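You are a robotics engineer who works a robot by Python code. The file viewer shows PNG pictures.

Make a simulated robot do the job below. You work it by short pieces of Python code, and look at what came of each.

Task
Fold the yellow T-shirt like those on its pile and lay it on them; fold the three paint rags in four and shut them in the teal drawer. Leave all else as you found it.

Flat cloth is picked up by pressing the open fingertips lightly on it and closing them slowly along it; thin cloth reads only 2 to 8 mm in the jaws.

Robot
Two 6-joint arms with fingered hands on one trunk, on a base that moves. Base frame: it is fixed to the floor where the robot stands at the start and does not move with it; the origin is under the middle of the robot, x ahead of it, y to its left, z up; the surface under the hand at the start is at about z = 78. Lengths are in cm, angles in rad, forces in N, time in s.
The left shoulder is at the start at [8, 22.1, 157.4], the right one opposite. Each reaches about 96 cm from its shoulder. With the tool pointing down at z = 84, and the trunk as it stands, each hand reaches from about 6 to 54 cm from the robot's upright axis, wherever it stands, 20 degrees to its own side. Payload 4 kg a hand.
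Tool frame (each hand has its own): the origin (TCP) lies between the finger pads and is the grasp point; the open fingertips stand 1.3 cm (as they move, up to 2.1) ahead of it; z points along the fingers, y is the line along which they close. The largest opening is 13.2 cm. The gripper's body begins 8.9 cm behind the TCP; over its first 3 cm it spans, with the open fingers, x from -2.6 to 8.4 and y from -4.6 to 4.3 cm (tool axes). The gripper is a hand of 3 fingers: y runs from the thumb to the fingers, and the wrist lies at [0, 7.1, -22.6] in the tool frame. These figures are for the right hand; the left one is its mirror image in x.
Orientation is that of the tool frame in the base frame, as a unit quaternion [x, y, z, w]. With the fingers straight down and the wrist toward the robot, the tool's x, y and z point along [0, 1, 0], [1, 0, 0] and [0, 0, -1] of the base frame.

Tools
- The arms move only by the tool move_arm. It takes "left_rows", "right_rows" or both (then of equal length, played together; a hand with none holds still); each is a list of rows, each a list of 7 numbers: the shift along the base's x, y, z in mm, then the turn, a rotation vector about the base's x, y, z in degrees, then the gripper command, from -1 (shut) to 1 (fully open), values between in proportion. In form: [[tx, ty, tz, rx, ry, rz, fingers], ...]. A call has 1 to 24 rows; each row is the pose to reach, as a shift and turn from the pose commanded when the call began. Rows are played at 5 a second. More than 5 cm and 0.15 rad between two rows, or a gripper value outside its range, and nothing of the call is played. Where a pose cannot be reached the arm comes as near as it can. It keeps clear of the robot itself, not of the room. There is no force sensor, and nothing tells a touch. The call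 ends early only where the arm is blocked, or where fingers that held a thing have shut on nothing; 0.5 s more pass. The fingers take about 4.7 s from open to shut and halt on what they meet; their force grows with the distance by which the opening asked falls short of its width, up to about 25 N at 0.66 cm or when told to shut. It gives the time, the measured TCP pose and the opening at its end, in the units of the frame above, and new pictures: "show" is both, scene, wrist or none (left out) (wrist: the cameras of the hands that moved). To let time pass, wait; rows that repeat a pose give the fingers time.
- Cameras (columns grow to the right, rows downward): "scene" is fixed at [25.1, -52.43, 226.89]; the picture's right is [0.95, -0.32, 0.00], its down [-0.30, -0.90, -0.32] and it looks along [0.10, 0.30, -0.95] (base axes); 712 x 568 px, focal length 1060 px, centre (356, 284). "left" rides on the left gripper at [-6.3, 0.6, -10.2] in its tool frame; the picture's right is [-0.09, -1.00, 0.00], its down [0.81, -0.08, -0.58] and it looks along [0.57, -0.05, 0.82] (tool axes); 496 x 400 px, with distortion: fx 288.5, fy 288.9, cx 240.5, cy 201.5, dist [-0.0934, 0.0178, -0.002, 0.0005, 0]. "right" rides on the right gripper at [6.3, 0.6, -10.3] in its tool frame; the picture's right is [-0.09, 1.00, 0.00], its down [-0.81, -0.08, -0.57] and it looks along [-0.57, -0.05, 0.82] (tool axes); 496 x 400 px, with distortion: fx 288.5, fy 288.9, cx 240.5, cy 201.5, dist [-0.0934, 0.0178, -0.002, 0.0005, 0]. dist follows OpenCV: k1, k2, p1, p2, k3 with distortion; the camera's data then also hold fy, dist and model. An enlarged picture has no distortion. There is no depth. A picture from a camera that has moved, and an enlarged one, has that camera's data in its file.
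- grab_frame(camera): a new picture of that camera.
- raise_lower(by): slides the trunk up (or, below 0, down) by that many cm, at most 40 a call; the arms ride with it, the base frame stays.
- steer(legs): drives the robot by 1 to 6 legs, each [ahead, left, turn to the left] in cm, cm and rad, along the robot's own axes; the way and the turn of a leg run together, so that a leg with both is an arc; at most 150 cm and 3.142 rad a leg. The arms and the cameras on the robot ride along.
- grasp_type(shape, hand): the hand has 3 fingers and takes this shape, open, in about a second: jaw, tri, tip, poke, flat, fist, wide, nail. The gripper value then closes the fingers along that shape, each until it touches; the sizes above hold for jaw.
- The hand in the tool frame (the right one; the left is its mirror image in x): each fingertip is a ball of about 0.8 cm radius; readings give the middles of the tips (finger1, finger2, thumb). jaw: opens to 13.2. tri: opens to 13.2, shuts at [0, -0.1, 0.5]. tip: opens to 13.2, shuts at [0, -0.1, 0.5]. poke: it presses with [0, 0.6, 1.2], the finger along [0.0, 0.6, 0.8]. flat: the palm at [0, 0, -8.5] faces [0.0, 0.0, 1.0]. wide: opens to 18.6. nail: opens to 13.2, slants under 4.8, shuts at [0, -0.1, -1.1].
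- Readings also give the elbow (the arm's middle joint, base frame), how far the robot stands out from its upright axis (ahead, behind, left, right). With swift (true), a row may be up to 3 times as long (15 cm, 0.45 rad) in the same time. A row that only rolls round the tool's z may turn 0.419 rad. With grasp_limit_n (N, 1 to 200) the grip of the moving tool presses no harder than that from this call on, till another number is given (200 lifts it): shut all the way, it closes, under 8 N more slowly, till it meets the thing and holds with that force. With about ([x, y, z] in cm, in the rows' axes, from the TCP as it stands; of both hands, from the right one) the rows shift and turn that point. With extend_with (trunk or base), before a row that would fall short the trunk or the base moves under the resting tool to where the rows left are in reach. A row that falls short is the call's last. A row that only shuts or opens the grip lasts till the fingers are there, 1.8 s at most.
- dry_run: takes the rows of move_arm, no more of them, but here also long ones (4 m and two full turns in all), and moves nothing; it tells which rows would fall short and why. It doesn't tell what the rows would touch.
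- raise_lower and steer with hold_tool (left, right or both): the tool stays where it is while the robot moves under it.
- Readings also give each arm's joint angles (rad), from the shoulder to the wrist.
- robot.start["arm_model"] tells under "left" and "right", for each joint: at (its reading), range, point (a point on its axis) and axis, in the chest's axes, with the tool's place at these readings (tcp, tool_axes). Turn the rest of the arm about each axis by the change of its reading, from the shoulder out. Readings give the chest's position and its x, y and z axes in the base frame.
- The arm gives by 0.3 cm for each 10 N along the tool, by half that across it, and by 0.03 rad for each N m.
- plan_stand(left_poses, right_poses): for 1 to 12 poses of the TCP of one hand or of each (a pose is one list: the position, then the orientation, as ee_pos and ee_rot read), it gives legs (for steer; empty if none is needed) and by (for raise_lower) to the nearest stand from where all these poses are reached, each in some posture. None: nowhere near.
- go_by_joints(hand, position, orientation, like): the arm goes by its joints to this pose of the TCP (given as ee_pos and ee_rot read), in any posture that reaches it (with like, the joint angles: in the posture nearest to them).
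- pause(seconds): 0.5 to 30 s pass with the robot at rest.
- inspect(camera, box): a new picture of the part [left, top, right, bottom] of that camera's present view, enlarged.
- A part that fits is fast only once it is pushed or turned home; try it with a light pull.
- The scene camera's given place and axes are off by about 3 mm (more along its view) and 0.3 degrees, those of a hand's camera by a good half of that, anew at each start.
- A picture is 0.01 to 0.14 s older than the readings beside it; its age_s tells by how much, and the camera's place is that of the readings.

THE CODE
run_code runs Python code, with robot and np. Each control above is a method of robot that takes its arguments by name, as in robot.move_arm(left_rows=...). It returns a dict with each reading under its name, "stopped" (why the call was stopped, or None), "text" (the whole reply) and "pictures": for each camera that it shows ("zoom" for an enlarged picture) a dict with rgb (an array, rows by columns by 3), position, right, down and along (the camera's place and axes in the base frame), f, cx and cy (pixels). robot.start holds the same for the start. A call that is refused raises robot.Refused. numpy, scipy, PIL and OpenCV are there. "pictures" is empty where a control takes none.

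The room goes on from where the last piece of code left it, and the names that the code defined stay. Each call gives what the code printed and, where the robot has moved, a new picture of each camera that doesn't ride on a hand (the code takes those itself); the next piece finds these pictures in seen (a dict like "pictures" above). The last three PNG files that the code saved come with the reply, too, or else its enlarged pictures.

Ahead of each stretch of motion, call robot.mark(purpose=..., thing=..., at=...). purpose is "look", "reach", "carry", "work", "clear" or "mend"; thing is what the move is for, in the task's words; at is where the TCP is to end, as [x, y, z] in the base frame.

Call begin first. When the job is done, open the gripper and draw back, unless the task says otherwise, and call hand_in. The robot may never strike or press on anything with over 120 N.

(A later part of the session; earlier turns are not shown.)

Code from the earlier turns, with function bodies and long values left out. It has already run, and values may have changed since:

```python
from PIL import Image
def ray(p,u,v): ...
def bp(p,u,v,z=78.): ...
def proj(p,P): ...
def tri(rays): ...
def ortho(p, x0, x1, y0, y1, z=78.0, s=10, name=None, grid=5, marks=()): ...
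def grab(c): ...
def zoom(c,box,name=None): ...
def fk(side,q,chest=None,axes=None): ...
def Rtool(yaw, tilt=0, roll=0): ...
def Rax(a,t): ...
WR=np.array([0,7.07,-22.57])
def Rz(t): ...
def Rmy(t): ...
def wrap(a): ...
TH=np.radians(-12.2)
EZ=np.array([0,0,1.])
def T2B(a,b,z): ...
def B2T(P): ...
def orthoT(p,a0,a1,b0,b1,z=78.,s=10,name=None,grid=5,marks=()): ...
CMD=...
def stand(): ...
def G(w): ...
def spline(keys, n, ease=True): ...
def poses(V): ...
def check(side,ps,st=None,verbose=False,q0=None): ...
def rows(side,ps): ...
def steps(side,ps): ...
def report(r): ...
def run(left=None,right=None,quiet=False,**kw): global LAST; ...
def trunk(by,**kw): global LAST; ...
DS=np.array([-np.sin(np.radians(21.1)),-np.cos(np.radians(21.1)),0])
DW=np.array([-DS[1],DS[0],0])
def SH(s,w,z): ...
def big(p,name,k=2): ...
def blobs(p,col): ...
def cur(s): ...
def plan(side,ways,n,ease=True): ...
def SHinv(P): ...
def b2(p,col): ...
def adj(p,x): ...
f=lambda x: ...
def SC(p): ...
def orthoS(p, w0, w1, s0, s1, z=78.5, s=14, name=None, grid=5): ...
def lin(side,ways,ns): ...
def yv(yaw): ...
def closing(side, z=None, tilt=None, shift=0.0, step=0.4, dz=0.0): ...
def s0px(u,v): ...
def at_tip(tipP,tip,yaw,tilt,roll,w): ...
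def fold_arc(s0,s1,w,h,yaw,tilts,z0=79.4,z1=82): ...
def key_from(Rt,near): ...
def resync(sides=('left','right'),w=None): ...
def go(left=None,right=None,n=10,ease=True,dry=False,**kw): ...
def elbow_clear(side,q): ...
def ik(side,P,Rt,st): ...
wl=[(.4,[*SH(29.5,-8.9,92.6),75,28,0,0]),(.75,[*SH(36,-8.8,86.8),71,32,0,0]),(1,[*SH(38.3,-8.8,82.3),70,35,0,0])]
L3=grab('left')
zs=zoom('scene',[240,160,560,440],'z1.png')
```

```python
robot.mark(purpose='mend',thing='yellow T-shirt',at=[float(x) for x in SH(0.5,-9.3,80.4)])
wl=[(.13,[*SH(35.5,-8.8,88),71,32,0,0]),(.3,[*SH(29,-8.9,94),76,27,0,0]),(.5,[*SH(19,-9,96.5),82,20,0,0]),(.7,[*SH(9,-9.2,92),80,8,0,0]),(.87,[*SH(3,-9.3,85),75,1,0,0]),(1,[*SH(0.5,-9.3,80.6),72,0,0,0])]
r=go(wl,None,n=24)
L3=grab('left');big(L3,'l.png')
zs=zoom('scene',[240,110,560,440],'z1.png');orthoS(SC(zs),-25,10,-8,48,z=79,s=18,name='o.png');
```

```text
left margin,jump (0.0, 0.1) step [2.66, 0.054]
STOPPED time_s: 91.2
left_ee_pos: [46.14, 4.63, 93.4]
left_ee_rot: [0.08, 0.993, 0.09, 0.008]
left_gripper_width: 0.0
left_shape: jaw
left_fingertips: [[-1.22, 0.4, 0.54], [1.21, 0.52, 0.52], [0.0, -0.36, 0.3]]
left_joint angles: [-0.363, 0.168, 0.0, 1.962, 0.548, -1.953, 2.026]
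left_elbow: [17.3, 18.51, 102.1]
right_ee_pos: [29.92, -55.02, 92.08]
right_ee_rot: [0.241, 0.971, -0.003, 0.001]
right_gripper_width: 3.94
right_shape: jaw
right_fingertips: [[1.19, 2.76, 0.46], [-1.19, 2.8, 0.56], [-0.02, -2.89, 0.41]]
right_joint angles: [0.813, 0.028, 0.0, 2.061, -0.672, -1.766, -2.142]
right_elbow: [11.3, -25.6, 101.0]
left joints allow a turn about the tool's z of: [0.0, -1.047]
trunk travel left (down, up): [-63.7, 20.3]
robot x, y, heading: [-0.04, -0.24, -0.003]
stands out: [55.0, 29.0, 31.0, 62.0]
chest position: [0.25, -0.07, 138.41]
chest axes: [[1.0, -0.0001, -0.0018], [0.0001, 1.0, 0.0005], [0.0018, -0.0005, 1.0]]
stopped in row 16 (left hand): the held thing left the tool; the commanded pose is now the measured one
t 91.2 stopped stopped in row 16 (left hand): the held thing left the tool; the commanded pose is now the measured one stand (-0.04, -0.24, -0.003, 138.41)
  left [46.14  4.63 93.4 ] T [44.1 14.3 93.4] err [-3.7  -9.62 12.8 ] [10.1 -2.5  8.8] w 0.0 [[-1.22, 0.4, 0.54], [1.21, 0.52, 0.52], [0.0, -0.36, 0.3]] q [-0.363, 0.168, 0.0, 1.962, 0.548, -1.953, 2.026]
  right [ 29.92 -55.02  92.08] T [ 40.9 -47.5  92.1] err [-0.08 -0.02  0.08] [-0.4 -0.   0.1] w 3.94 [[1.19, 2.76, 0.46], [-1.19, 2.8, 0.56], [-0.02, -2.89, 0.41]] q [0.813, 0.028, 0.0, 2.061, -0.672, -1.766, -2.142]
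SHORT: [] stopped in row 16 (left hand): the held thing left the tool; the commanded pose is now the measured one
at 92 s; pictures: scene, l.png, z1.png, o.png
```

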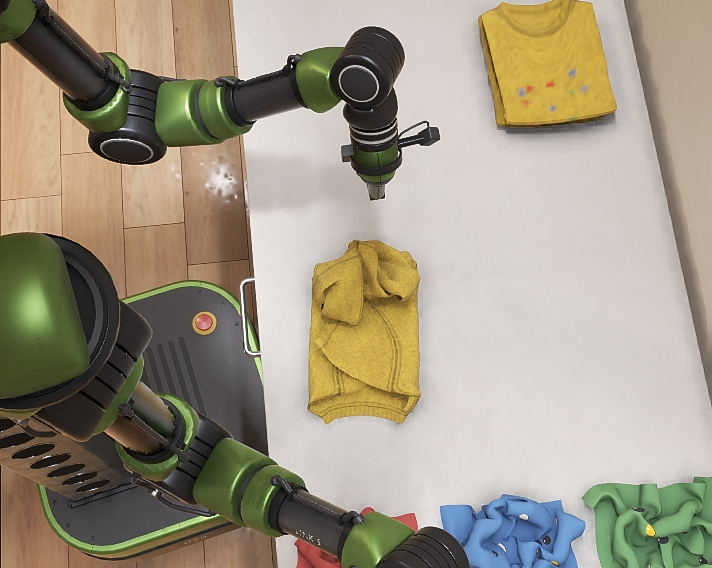

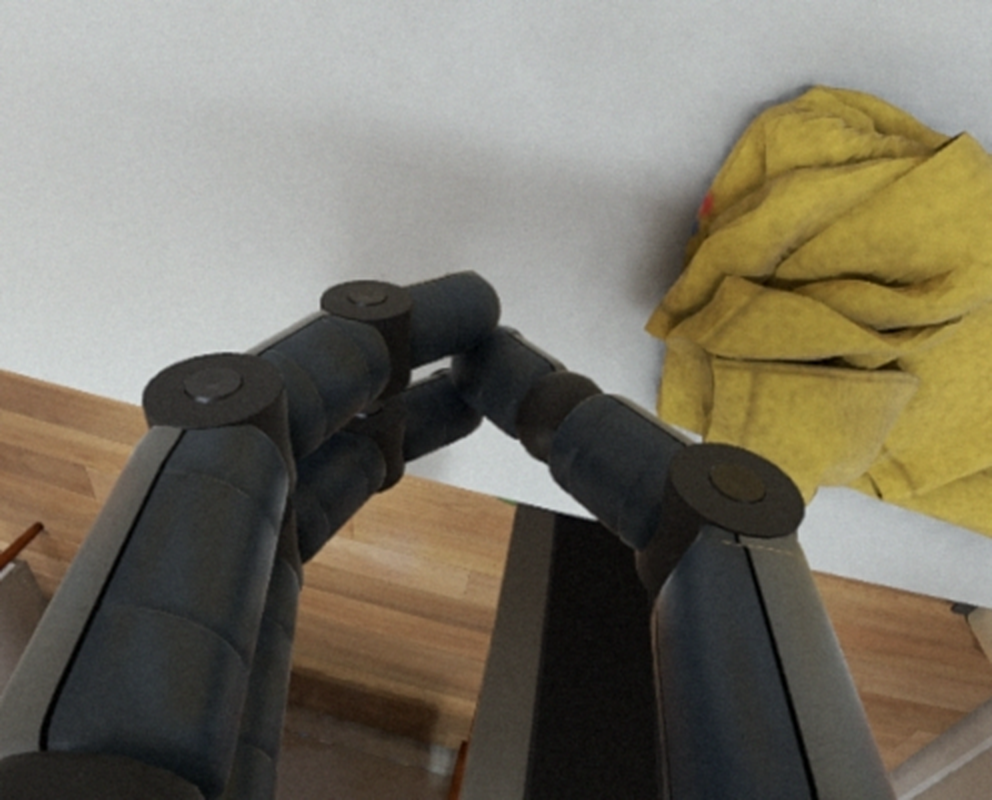

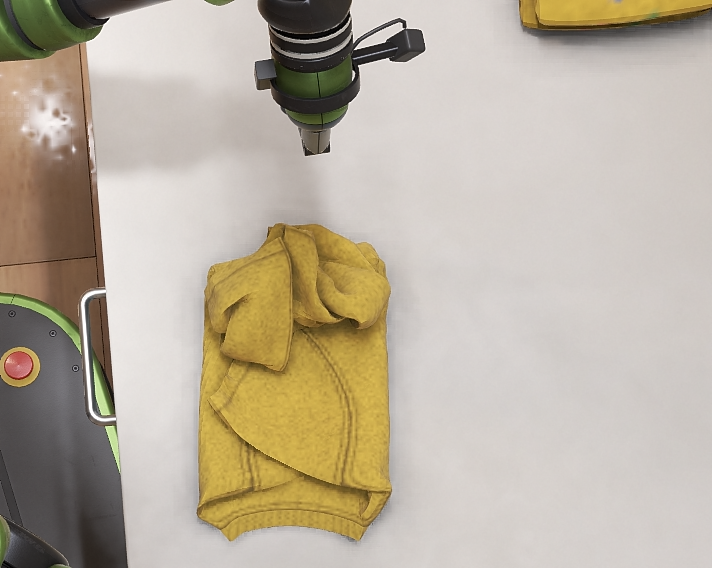

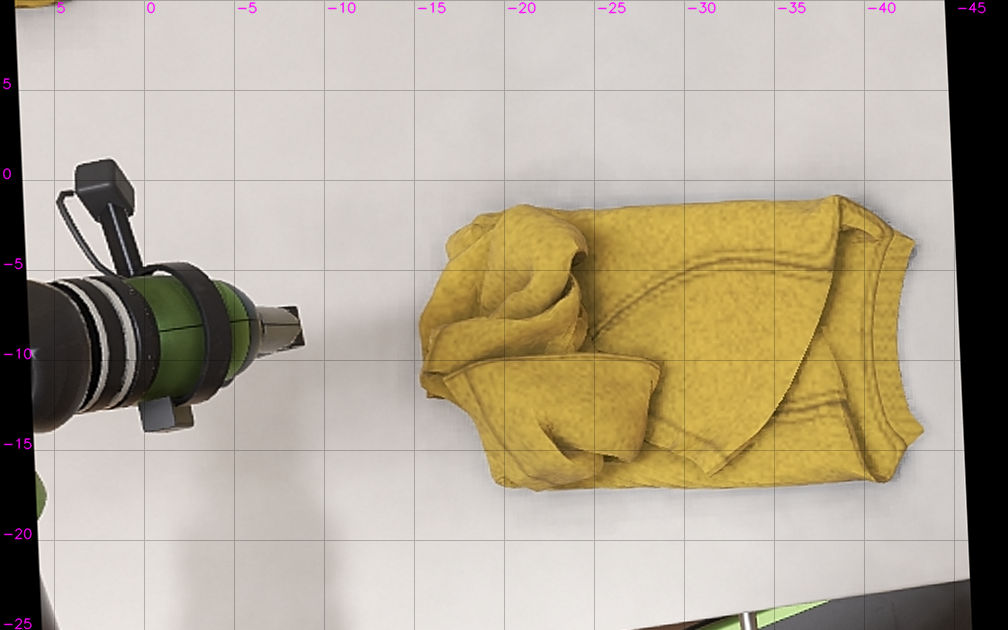

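```python
z1=zoom('scene',[305,230,425,326],'z1.png');z2=zoom('left',[300,30,496,270],'z2.png');z3=zoom('left',[310,110,430,210],'z3.png')
```

```text
at 94 s; pictures: z1.png, z2.png, z3.png
```

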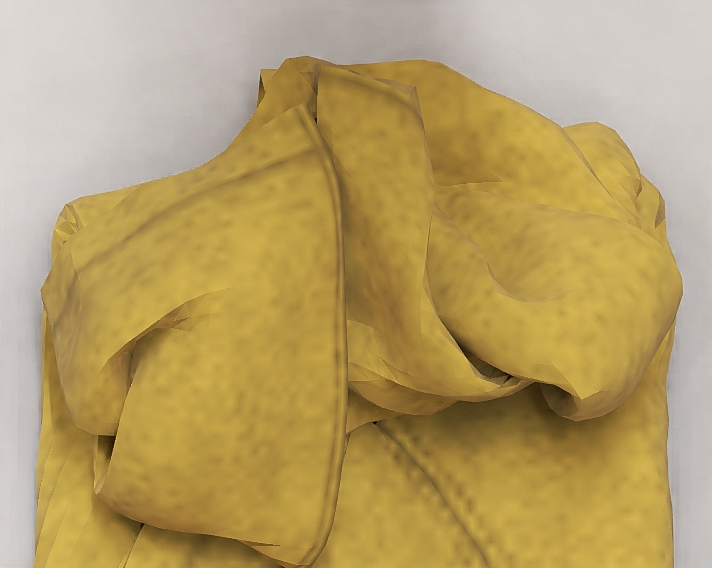

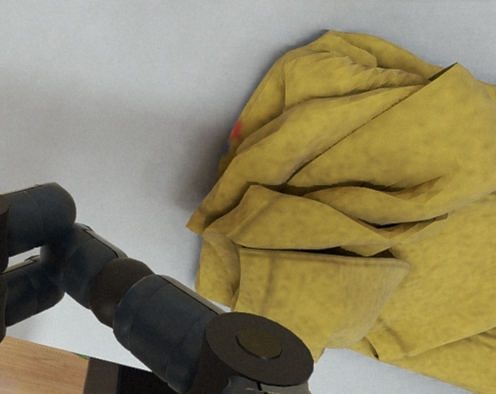

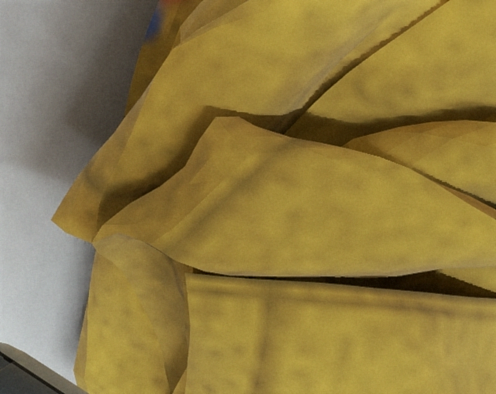

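```python
q1=SC(z1)
for n,a,zz,b in[('flap1 corner',(305,105),z3,(187,274)),('back hem',(415,87),z3,(217,117)),('low corner',(260,68),z3,(52,218)),('seam end',(320,562),z2,(412,265)),('far bulge',(600,123),z2,(328,30)),('far top',(682,275),z2,(456,63))]:
    X,e=tri([ray(q1,*a),ray(zz,*b)]);print(n,SHinv(X),np.round(e,2))
def segd(a0,a1,b0,b1):
    t=np.linspace(0,1,14)[:,None];A=a0+t*(a1-a0);B=b0+t*(b1-b0)
    return np.linalg.norm(A[:,None]-B[None],axis=2).min()
def caps(side,P,Rt,q,st):
    sg=1 if side=='left' else -1
    o=np.array([st[0]+.3,st[1],st[3]]);Rb=Rz(st[2])
    sh=o+Rb@[7.6,22.1*sg,0];el=o+Rb@elbow_clear(side,q)[1];W=P+Rt@WR
    T=lambda *v:P+Rt@np.array([-sg*v[0],v[1],v[2]])
    ax=np.cross(W-el,T(0,2.6,-17.2)-W);ax/=np.linalg.norm(ax)+1e-9
    return dict(up=(sh,el,6.5),fore=(el,W,4.8),wr=(W-2*ax,W+2*ax,5.3),fl=(W,T(0,1,-15),4),body=(T(0,0,-15),T(0,0,-11),4.4),cam=(T(3,.6,-13),T(6.8,.6,-11),1.9),
      f1=(T(0,2.5,-9),T(0,4.2,-4),2.4),f2=(T(0,-3,-9),T(0,-4.2,-4),1.5),tip=(T(0,-2,0),T(0,2,0),2))
def pairclear(pl,pr,st,ql=None,qr=None):
    best=(99,);ml=mr=9
    for i,((Pl,Rl,_),(Pr,Rr,_)) in enumerate(zip(pl,pr)):
        a=ik('left',Pl,Rl,st);b=ik('right',Pr,Rr,st)
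        if not a or not b:return ('unreach',i,bool(a),bool(b))
        ml=min(ml,a[0][1]);mr=min(mr,b[0][1])
        A=caps('left',Pl,Rl,a[0][0],st);B=caps('right',Pr,Rr,b[0][0],st)
        for ka,x in A.items():
            for kb,y in B.items():
                d=segd(x[0],x[1],y[0],y[1])-x[2]-y[2]
                if d<best[0]:best=(round(float(d),1),i,ka,kb)
    return best,round(float(ml),2),round(float(mr),2)
def Rworld(yaw,axis_heading,ang):
    # vertical tool of that yaw, then fingers leaned by ang toward axis_heading
    ax=np.cross(-EZ,yv(axis_heading))
    return Rax(ax,np.radians(ang))@Rtool(yaw) if ang else Rtool(yaw)
def lean(yaw,head,ang):return key_from(Rworld(yaw,head,ang),[yaw,0,0])
def arc(w,yaw,lend,s0=3.5,s1=38.5,h=15):
    out=[]
    for t in(0,.2,.5,.8,1):
        a=np.pi*t;out.append((t,[*SH((s0+s1)/2-(s1-s0)/2*np.cos(a),w,79.4+2.6*t+h*np.sin(a)**.9 if 0<t<1 else 79.4+2.6*t),*lean(yaw,69,lend*t),0]))
    return out
for (a_,b_,h_,cz) in[(0,0,12,138),(0,-8,12,138),(5,-8,12,138),(5,-10,25,138),(5,-10,25,145),(8,-12,20,145),(0,-8,12,145)]:
    st=(*T2B(a_,b_,0)[:2],TH+np.radians(h_),cz)
    for yl,yr in((114,-111),(100,-111),(90,-100)):
        print((a_,b_,h_,cz),yl,yr,pairclear(poses(spline(arc(-15.3,yl,15),12)),poses(spline(arc(-3.3,yr,15),12)),st))
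```

```text
flap1 corner [ 18.62 -10.93  84.41] [0.11 0.11]
back hem [17.78 -8.26 83.64] [0.08 0.08]
low corner [ 16.6  -12.1   81.44] [0.07 0.07]
seam end [ 28.95 -10.11  80.28] [0.1 0.1]
far bulge [17.78 -2.83 81.62] [0.76 0.76]
far top [22.19 -1.6  83.1 ] [0.06 0.06]
(0, 0, 12, 138) 114 -111 ((-0.1, 11, 'wr', 'fore'), -0.09, 0.23)
(0, 0, 12, 138) 100 -111 ((0.0, 9, 'body', 'fore'), 0.18, 0.23)
(0, 0, 12, 138) 90 -100 ((-0.1, 9, 'body', 'fore'), 0.16, 0.11)
(0, -8, 12, 138) 114 -111 ((2.8, 9, 'body', 'fore'), 0.04, 0.38)
(0, -8, 12, 138) 100 -111 ((1.3, 0, 'cam', 'body'), 0.14, 0.38)
(0, -8, 12, 138) 90 -100 ((0.3, 11, 'cam', 'body'), 0.04, 0.29)
(5, -8, 12, 138) 114 -111 ((3.0, 11, 'cam', 'body'), -0.07, 0.19)
(5, -8, 12, 138) 100 -111 ((1.3, 0, 'cam', 'body'), 0.13, 0.19)
(5, -8, 12, 138) 90 -100 ((0.3, 11, 'cam', 'body'), 0.02, 0.24)
(5, -10, 25, 138) 114 -111 ((2.7, 10, 'body', 'fore'), 0.08, -0.05)
(5, -10, 25, 138) 100 -111 ((1.3, 0, 'cam', 'body'), 0.11, -0.05)
(5, -10, 25, 138) 90 -100 ((0.3, 11, 'cam', 'body'), 0.01, 0.0)
(5, -10, 25, 145) 114 -111 ((2.8, 11, 'wr', 'fore'), 0.06, -0.03)
(5, -10, 25, 145) 100 -111 ((1.3, 0, 'cam', 'body'), 0.29, -0.03)
(5, -10, 25, 145) 90 -100 ((0.3, 11, 'cam', 'body'), 0.18, 0.02)
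(8, -12, 20, 145) 114 -111 ((3.0, 11, 'cam', 'body'), -0.02, 0.07)
(8, -12, 20, 145) 100 -111 ((1.3, 0, 'cam', 'body'), 0.23, 0.07)
(8, -12, 20, 145) 90 -100 ((0.3, 11, 'cam', 'body'), 0.12, 0.09)
(0, -8, 12, 145) 114 -111 ((3.0, 11, 'cam', 'body'), 0.01, 0.39)
(0, -8, 12, 145) 100 -111 ((1.3, 0, 'cam', 'body'), 0.32, 0.39)
(0, -8, 12, 145) 90 -100 ((0.3, 11, 'cam', 'body'), 0.21, 0.36)
at 94 s; pictures: none, as the robot has not moved
```

```python
Gp=SH(21.8,-14.3,83);Rg=Rtool(105,-45,0)
robot.mark(purpose='mend',thing='yellow T-shirt',at=[float(x) for x in Gp])
r=go([(1,[*(Gp-7.5*Rg[:,2]),105,-45,0,5])],None,n=11)
L3=grab('left');big(L3,'l.png')
z1=zoom('scene',[285,210,425,322],'z1.png')
```

```text
left margin,jump (0.06, 0.12) step [1.31, 0.117]
t 97.2 stopped None stand (-0.04, -0.24, -0.003, 138.41)
  left [36.01  1.35 88.33] T [34.9  8.9 88.3] err [-0.13  0.05  0.03] [-0.1  0.1  0.1] w 4.91 [[-1.21, 3.23, 0.62], [1.25, 3.28, 0.55], [0.03, -3.41, 0.51]] q [-0.019, -0.417, 0.0, 2.002, 1.478, -1.292, 1.613]
  right [ 29.92 -55.03  92.07] T [ 40.9 -47.5  92.1] err [-0.08 -0.03  0.07] [-0.4 -0.   0.1] w 3.94 [[1.19, 2.76, 0.46], [-1.19, 2.8, 0.56], [-0.02, -2.89, 0.41]] q [0.812, 0.03, 0.0, 2.059, -0.674, -1.766, -2.14]
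at 97 s; pictures: scene, l.png, z1.png
```

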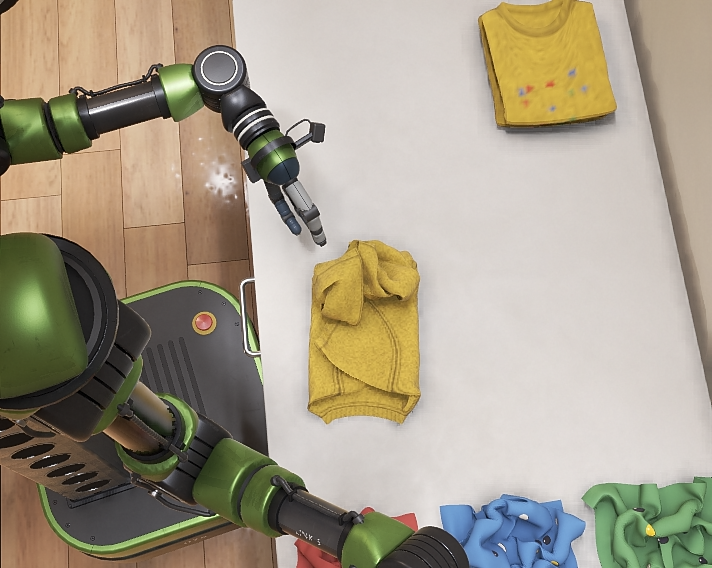

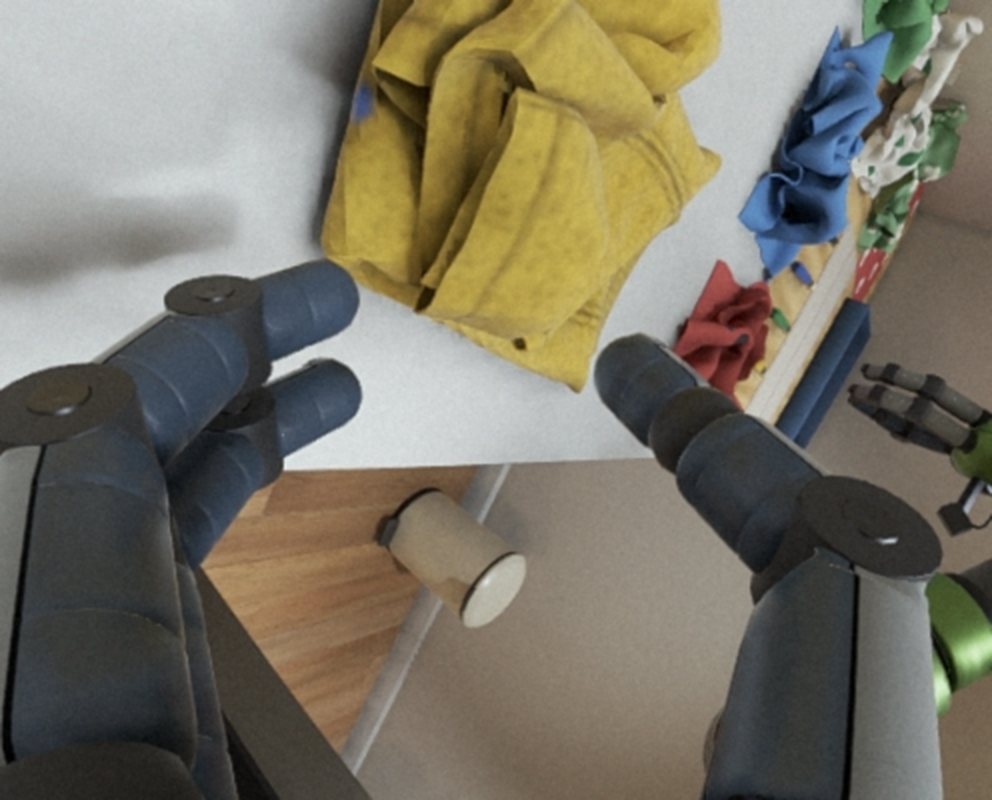

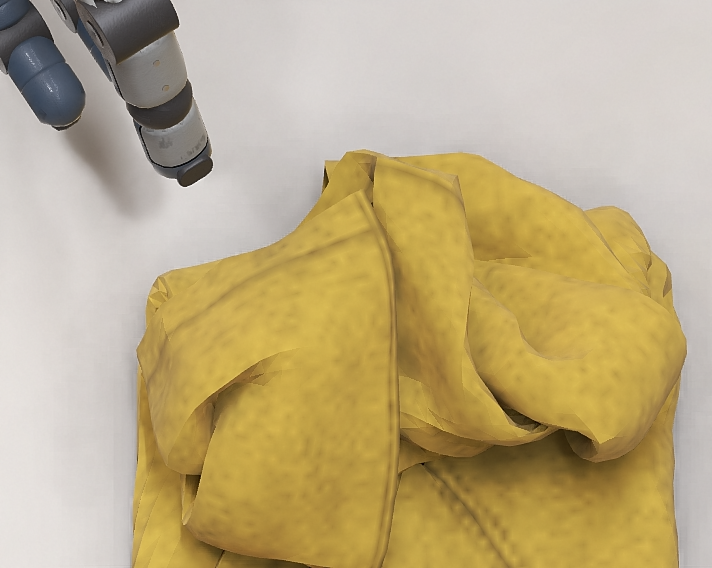

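```python
z2=zoom('left',[140,0,370,190]);im=np.rot90(z2['rgb']);Image.fromarray(im).resize((im.shape[1]*2,im.shape[0]*2),Image.LANCZOS).save('z2.png')
z3=zoom('left',[165,10,290,110]);Image.fromarray(z3['rgb']).resize((992,788),Image.LANCZOS).save('z3.png')
z4=zoom('left',[165,85,290,185]);Image.fromarray(z4['rgb']).resize((992,788),Image.LANCZOS).save('z4.png')
```

```text
at 97 s; pictures: z2.png, z3.png, z4.png
```

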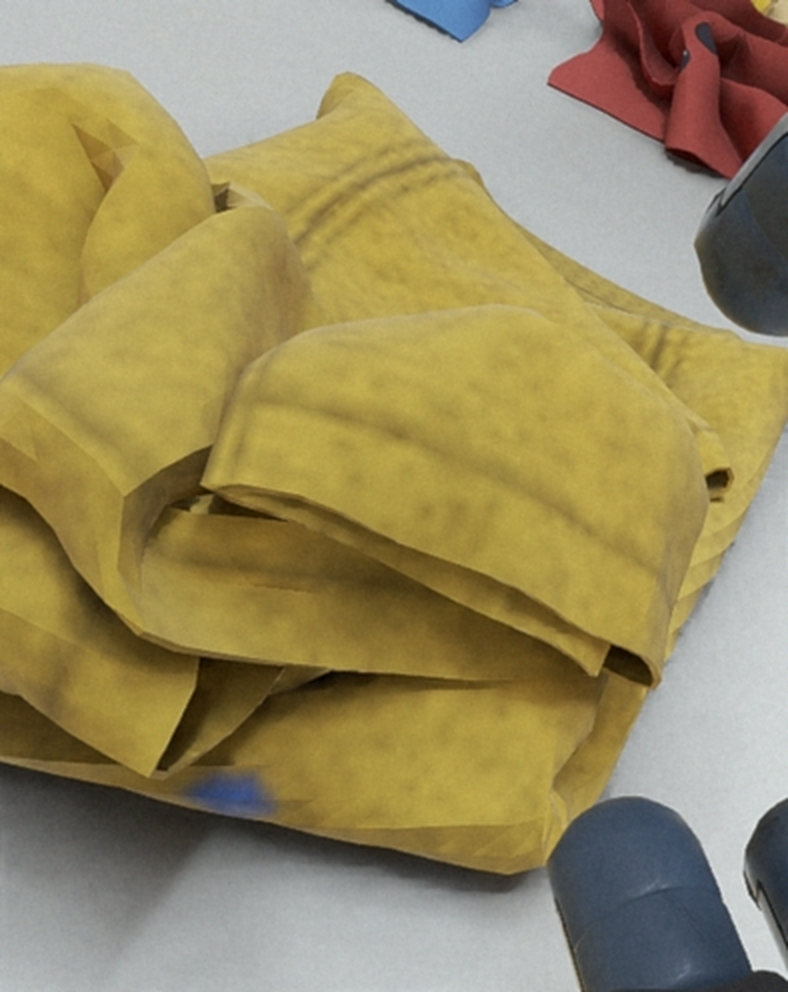

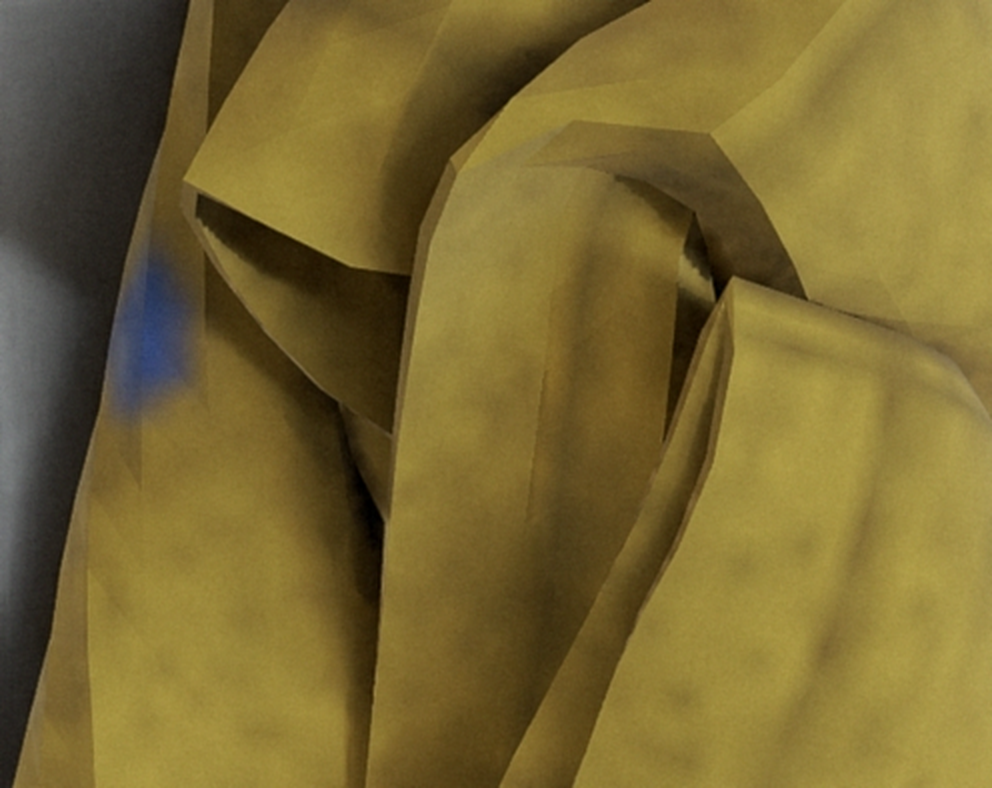

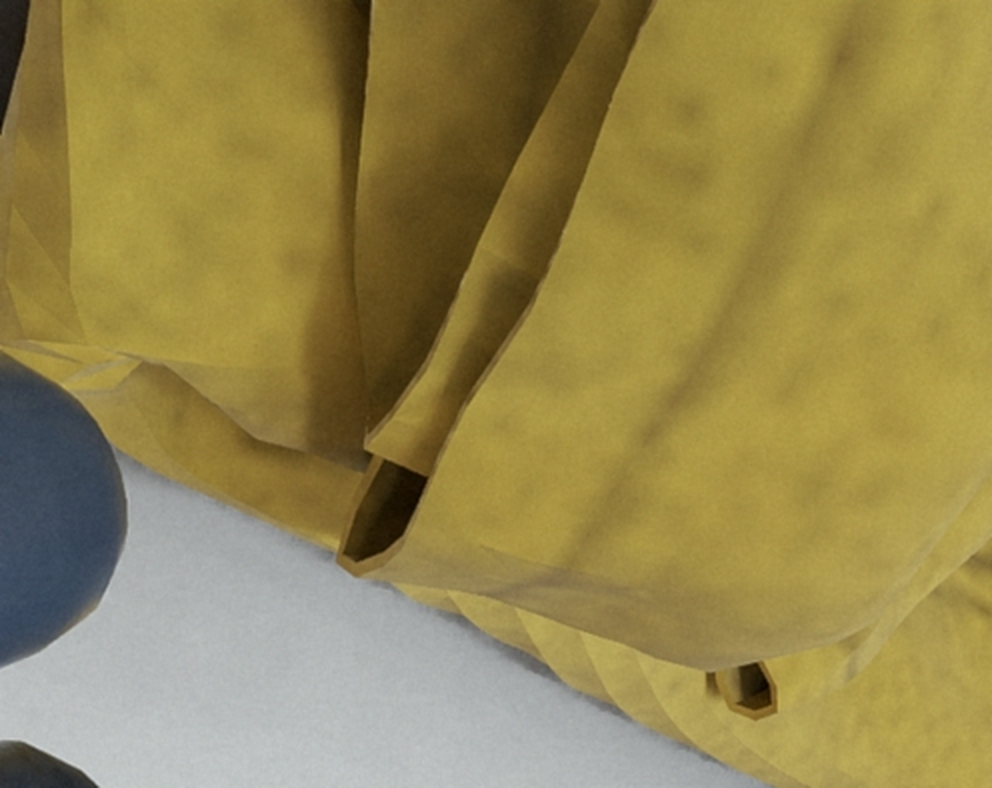

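```python
q1=SC(z1)
for n,a,zz,b in[('near fold corner',(138,348),z4,(177,287)),('flap1 corner',(363,190),z3,(366,139)),('body hem bend',(347,153),z3,(226,82)),('far corner',(325,161),z3,(92,92)),('low fold',(160,275),z4,(2,172))]:
    X,e=tri([ray(q1,*a),ray(zz,*b)]);print(n,SHinv(X),np.round(e,2))
for zz in(80.5,81,81.5,82):print(zz,[SHinv(bp(z4,u,v,zz)) for u,v in[(185,215),(178,150),(184,10)]],SHinv(bp(z3,196,240,zz)))
for zz in(81,82):print([SHinv(bp(q1,u,v,zz)) for u,v in[(293,235),(250,256),(325,190)]])
```

```text
near fold corner [ 22.6  -17.24  81.38] [0.14 0.14]
flap1 corner [ 18.59 -10.88  84.23] [0.04 0.04]
body hem bend [ 17.03 -11.4   83.04] [0.04 0.04]
far corner [ 16.61 -12.1   81.16] [0.08 0.08]
low fold [ 19.67 -16.92  79.4 ] [0.21 0.21]
80.5 [array([ 22.83, -16.17,  80.5 ]), array([ 21.9 , -15.27,  80.5 ]), array([ 20.52, -13.34,  80.5 ])] [ 19.99 -12.42  80.5 ]
81 [array([ 22.31, -16.2 ,  81.  ]), array([ 21.41, -15.33,  81.  ]), array([ 20.08, -13.47,  81.  ])] [ 19.56 -12.58  81.  ]
81.5 [array([ 21.79, -16.23,  81.5 ]), array([ 20.92, -15.39,  81.5 ]), array([ 19.64, -13.59,  81.5 ])] [ 19.14 -12.73  81.5 ]
82 [array([ 21.27, -16.25,  82.  ]), array([ 20.43, -15.45,  82.  ]), array([ 19.2 , -13.72,  82.  ])] [ 18.71 -12.89  82.  ]
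[array([ 18.84, -12.85,  81.  ]), array([ 19.54, -14.06,  81.  ]), array([ 17.41, -11.99,  81.  ])]
[array([ 19.2 , -12.82,  82.  ]), array([ 19.89, -14.02,  82.  ]), array([ 17.79, -11.97,  82.  ])]
at 97 s; pictures: none, as the robot has not moved
```

```python
F44=[0,3.0,.55]
nv=.66*DS+.75*DW
tgt=SH(22.35,-14.3,80.85)
r=go([(.55,at_tip(tgt-5*nv+[0,0,.7],F44,117,-52,0,4.4)),(.8,at_tip(tgt-2.2*nv+[0,0,.05],F44,117,-52,0,4.4)),(1,at_tip(tgt,F44,117,-52,0,4.4))],None,n=11)
L3=grab('left');big(L3,'l.png')
z1=zoom('scene',[285,210,425,322],'z1.png')
```

```text
left margin,jump (0.19, 0.08) step [1.44, 0.067]
t 99.7 stopped None stand (-0.04, -0.24, -0.003, 138.41)
  left [37.84 -5.55 83.64] T [38.2  2.6 83.6] err [-0.11  0.04  0.09] [0.3 0.  0.1] w 4.4 [[-1.19, 2.98, 0.53], [1.16, 3.05, 0.57], [0.0, -3.11, 0.41]] q [-0.382, -0.412, 0.0, 1.785, 1.838, -0.747, 1.239]
  right [ 29.91 -55.03  92.07] T [ 40.9 -47.5  92.1] err [-0.09 -0.03  0.07] [-0.4 -0.   0.1] w 3.94 [[1.19, 2.76, 0.46], [-1.19, 2.8, 0.56], [-0.02, -2.89, 0.41]] q [0.812, 0.03, 0.0, 2.059, -0.674, -1.766, -2.14]
at 100 s; pictures: scene, l.png, z1.png
```

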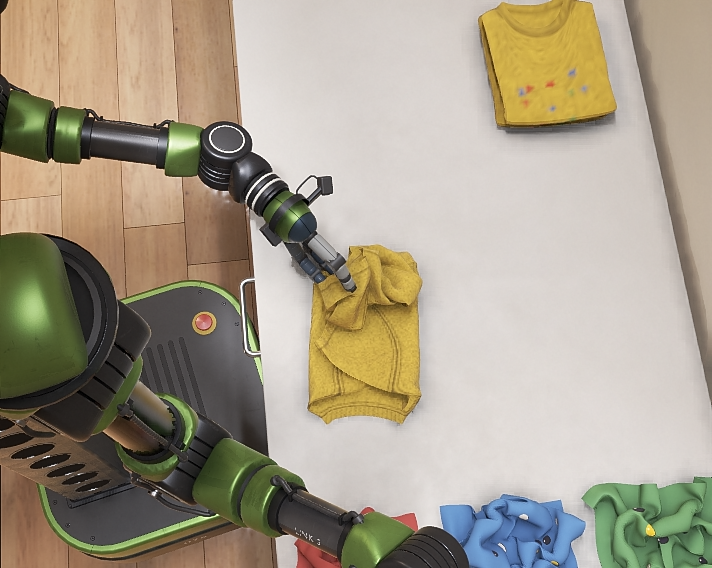

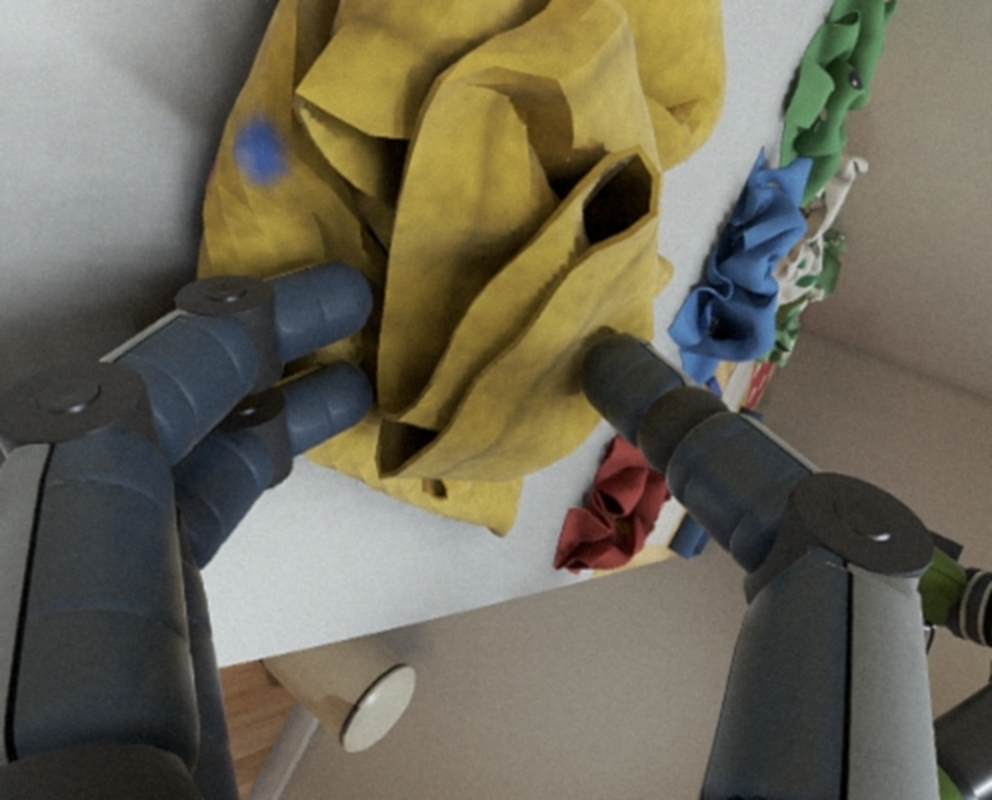

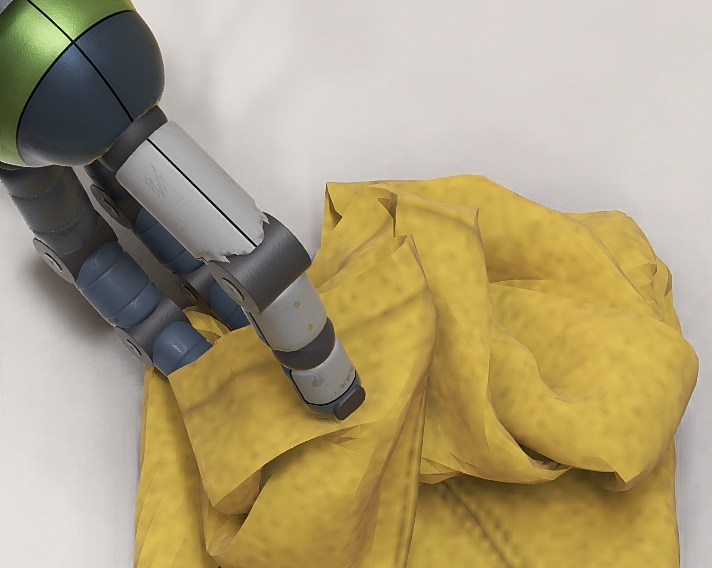

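```python
q1=SC(z1)
def intool(side,X):return (CMD[side]['R'].T@(np.array(X)-CMD[side]['P'])).round(2)
for n,a,b in[('near fold corner',(168,376),(382,476)),('flap1 corner',(410,236),(640,147)),('body bend',(382,198),(445,72))]:
    X,e=tri([ray(q1,*a),ray(L3,b[0]/2-.25,b[1]/2-.25)]);print(n,SHinv(X),np.round(e,2),intool('left',X))
```

```text
near fold corner [ 23.8  -16.25  82.6 ] [0.12 0.12] [ 2.39  1.91 -0.91]
flap1 corner [20.41 -9.47 85.58] [0.03 0.03] [-4.67 -2.14 -0.55]
body bend [ 18.44 -10.39  83.12] [0.11 0.11] [-5.52  1.03 -0.61]
at 100 s; pictures: none, as the robot has not moved
```

```python
k=cur('left');Rg=CMD['left']['R'];P0=CMD['left']['P']
Vl=lin('left',[[*(P0+Rg@[.2,-.3,.8]),*k[3:6],3.4],[*(P0+Rg@[.3,.3,1.3]),*k[3:6],0],[*(P0+Rg@[.3,.3,1.3]),*k[3:6],0]],[2,7,1])
r=go(Vl,None)
L3=grab('left');big(L3,'l.png')
```

```text
left margin,jump (0.41, 0.02) step [0.44, 0.0]
t 102.1 stopped None stand (-0.04, -0.24, -0.003, 138.41)
  left [37.91 -6.45 82.59] T [38.4  1.7 82.6] err [-0.16  0.03  0.07] [0.3 0.  0.1] w 0.88 [[-1.19, 0.67, 0.29], [1.14, 0.84, 0.3], [0.03, -0.5, -0.02]] q [-0.419, -0.393, 0.0, 1.74, 1.885, -0.719, 1.187]
  right [ 29.91 -55.03  92.07] T [ 40.9 -47.5  92.1] err [-0.09 -0.03  0.07] [-0.4 -0.   0.1] w 3.94 [[1.19, 2.76, 0.46], [-1.19, 2.8, 0.56], [-0.02, -2.89, 0.41]] q [0.812, 0.03, 0.0, 2.059, -0.674, -1.766, -2.14]
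at 102 s; pictures: scene, l.png
```

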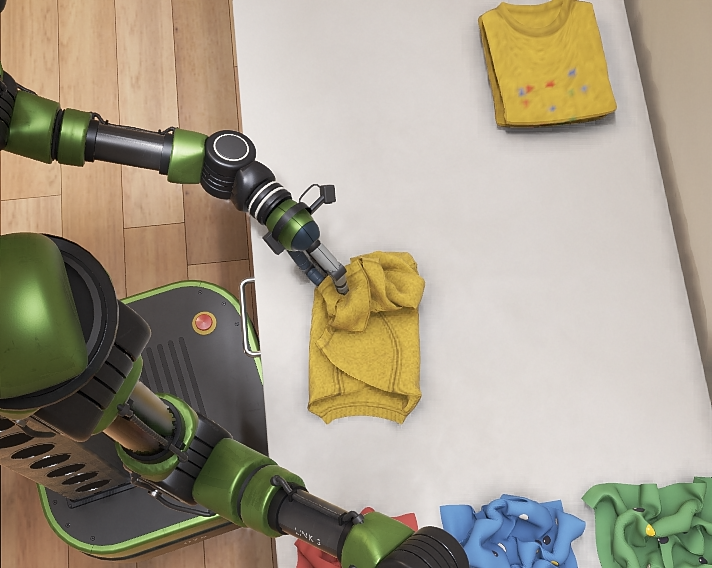

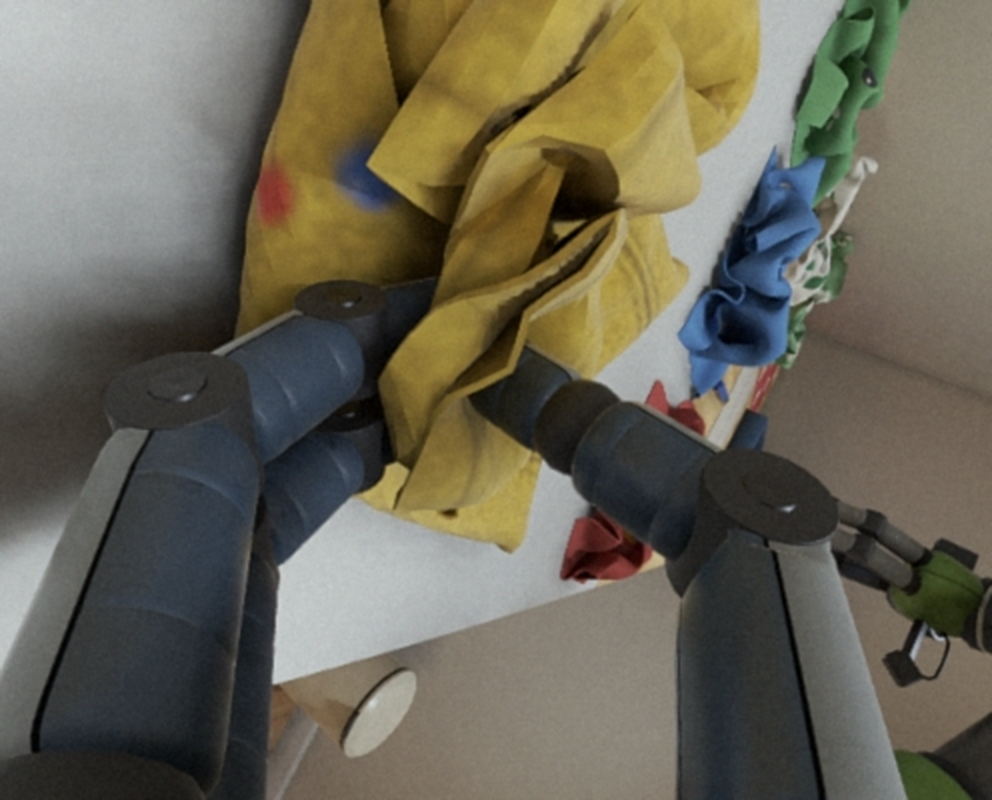

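```python
robot.mark(purpose='mend',thing='yellow T-shirt',at=[float(x) for x in SH(2.4,-15.3,82)])
wl=[(.3,[*SH(19,-14.5,88.5),112,-42,0,0]),(.65,[*SH(8,-15.2,88.5),100,-32,0,0]),(1,[*SH(2.4,-15.3,82.5),90,-28,0,0])]
r=go(wl,None,n=18)
L3=grab('left');big(L3,'l.png')
zs=zoom('scene',[240,110,560,440],'z1.png');orthoS(SC(zs),-25,10,-8,48,z=79,s=18,name='o.png');
```

```text
left margin,jump (0.17, 0.15) step [2.27, 0.053]
t 106.4 stopped None stand (-0.04, -0.24, -0.003, 138.41)
  left [43.42 14.71 82.55] T [39.3 23.6 82.6] err [-0.14  0.07  0.05] [-0.  -0.   0.4] w 0.86 [[-1.19, 0.67, 0.29], [1.14, 0.84, 0.3], [0.03, -0.5, -0.02]] q [0.264, -0.045, 0.0, 1.682, 1.19, -1.833, 1.534]
  right [ 29.9  -55.01  92.08] T [ 40.8 -47.4  92.1] err [-0.1  -0.01  0.08] [-0.4 -0.   0.1] w 3.94 [[1.19, 2.76, 0.46], [-1.19, 2.8, 0.56], [-0.02, -2.89, 0.41]] q [0.813, 0.028, 0.0, 2.061, -0.674, -1.766, -2.142]
at 106 s; pictures: scene, l.png, z1.png, o.png
```

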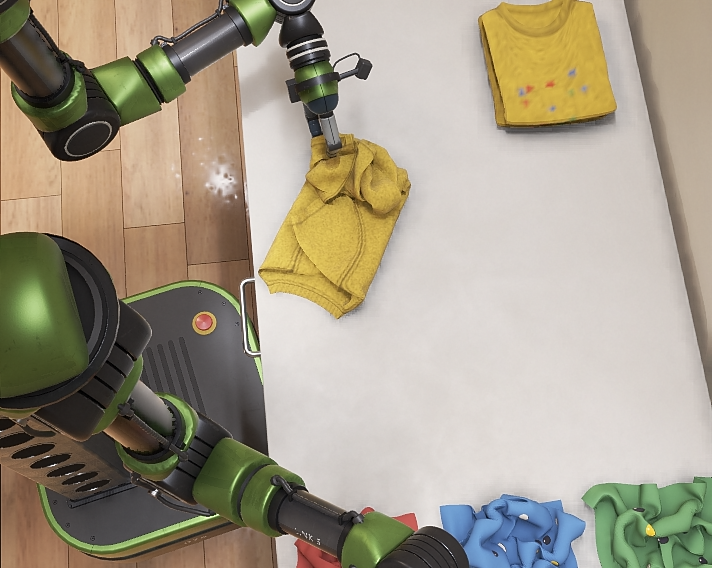

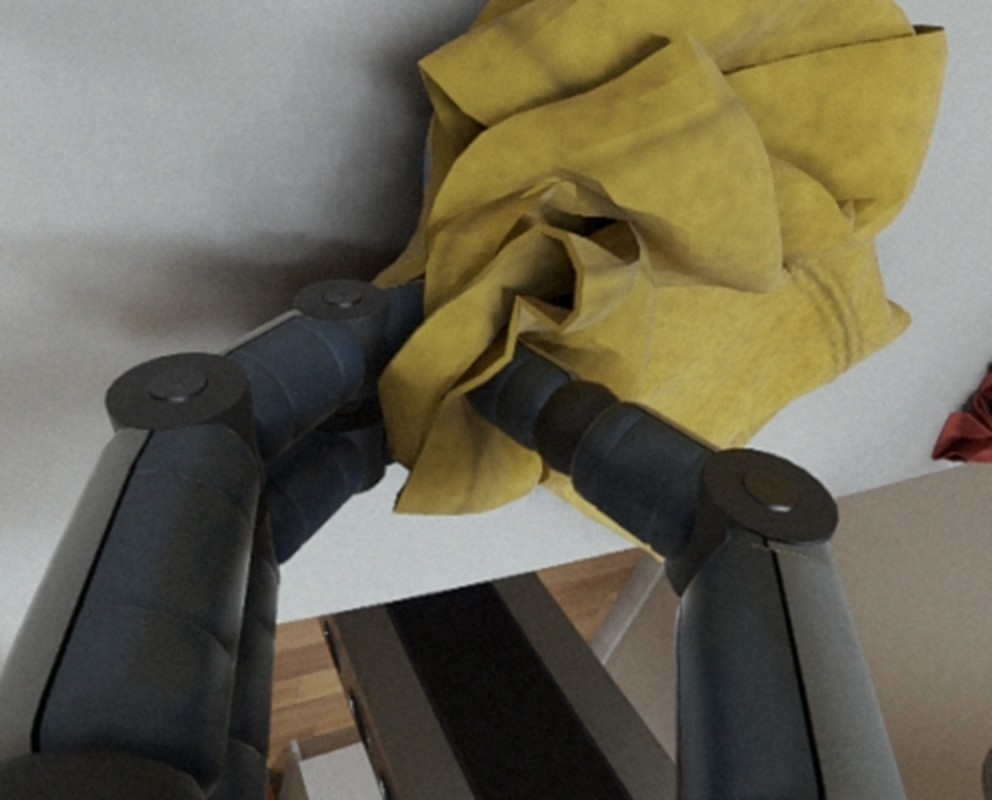

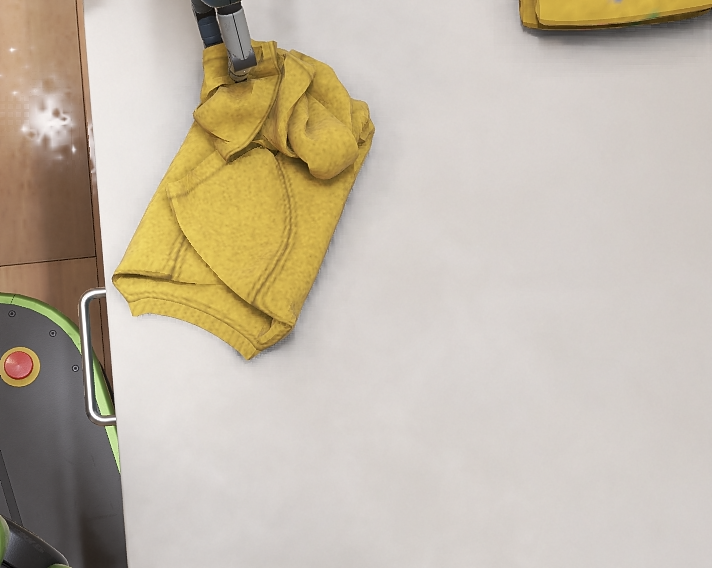

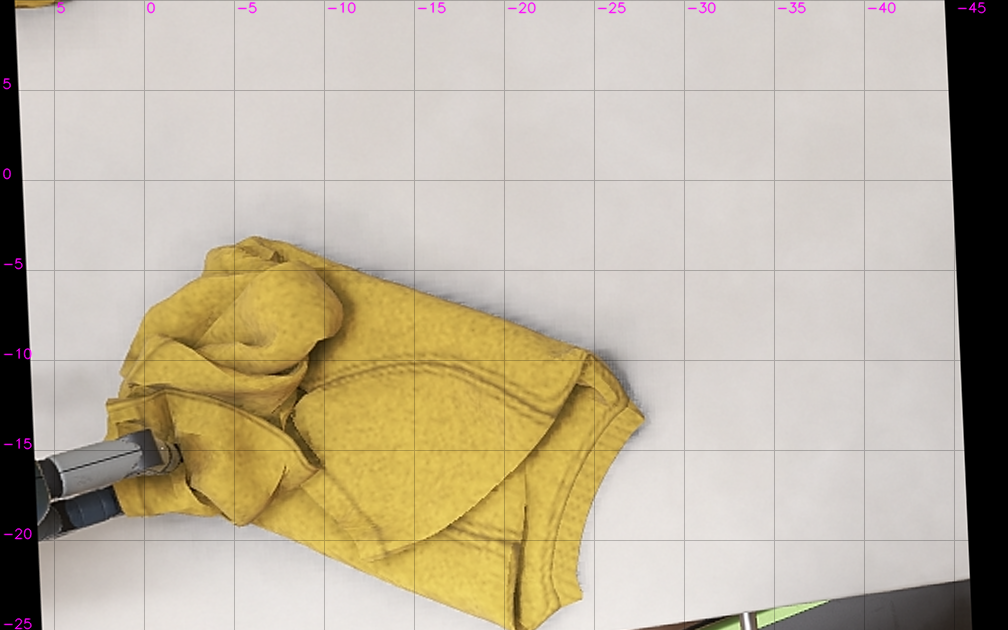

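```python
z1=zoom('scene',[290,120,420,224],'z1.png')
z2=zoom('left',[160,110,310,270]);Image.fromarray(z2['rgb']).resize((992,788),Image.LANCZOS).save('z2.png')
z3=zoom('right',[330,0,496,140]);
print(proj(grab('right'),[SH(5,-15,80)]))
```

```text
[[ 591128.24332047 -266907.71154451]]
at 106 s; pictures: z1.png, z2.png
```

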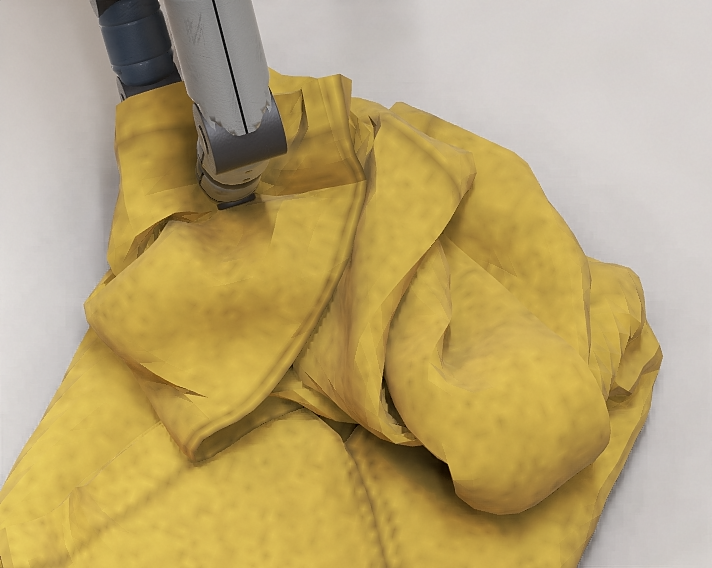

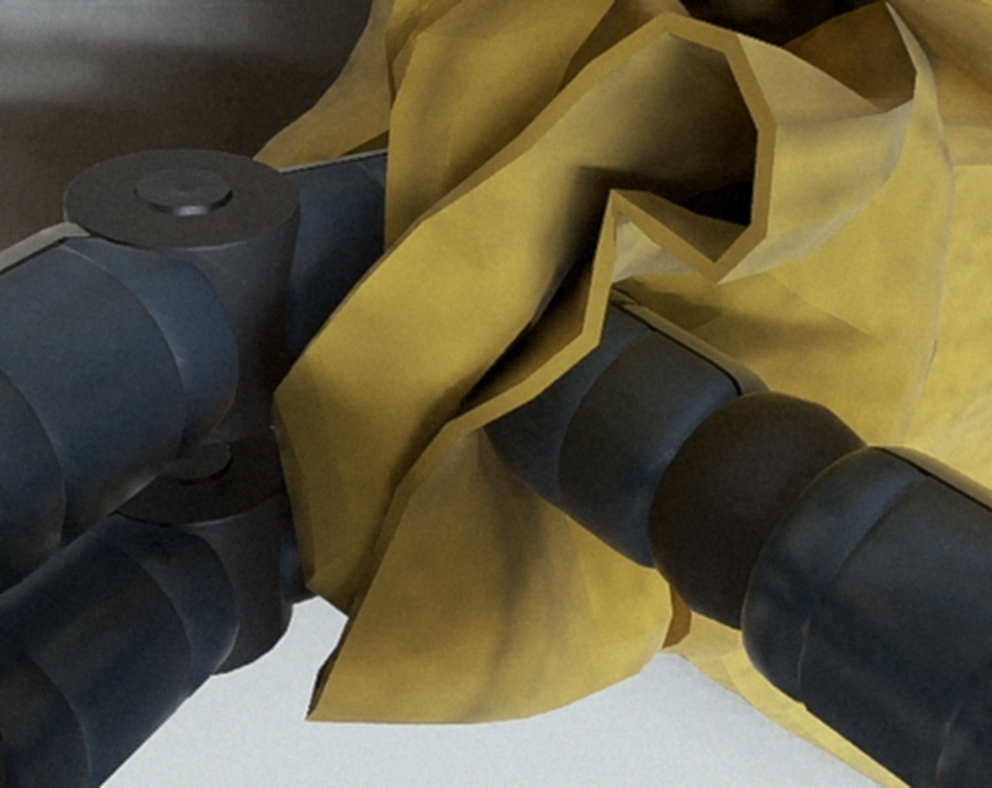

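```python
F0=[0,.8,.5]
tipP=CMD['left']['P']+CMD['left']['R']@F0
robot.mark(purpose='mend',thing='yellow T-shirt',at=[float(x) for x in tipP+[0,0,3]])
F24=[0,2.0,.55]
Vl=lin('left',[at_tip(tipP+[0,0,.3],F0,108,-55,0,0),at_tip(tipP+[0,0,.3],F24,108,-55,0,2.4),at_tip(tipP+[0,0,2.3]+.8*yv(108),F24,108,-55,0,2.4)],[5,4,3])
r=go(Vl,None)
L3=grab('left');big(L3,'l.png');z1=zoom('scene',[280,110,420,222],'z1.png')
```

```text
left margin,jump (0.19, 0.09) step [0.72, 0.113]
t 109.2 stopped None stand (-0.04, -0.24, -0.003, 138.41)
  left [43.41 15.24 85.97] T [39.2 24.1 86. ] err [-0.12  0.03  0.03] [0.1 0.2 0.1] w 2.35 [[-1.17, 1.96, 0.48], [1.25, 2.02, 0.54], [0.02, -2.11, 0.42]] q [0.476, -0.145, 0.0, 1.604, 1.641, -1.74, 1.475]
  right [ 29.91 -55.01  92.08] T [ 40.9 -47.4  92.1] err [-0.09 -0.01  0.08] [-0.4 -0.   0.1] w 3.94 [[1.19, 2.76, 0.46], [-1.19, 2.8, 0.56], [-0.02, -2.89, 0.41]] q [0.813, 0.028, 0.0, 2.059, -0.674, -1.766, -2.14]
at 109 s; pictures: scene, l.png, z1.png
```

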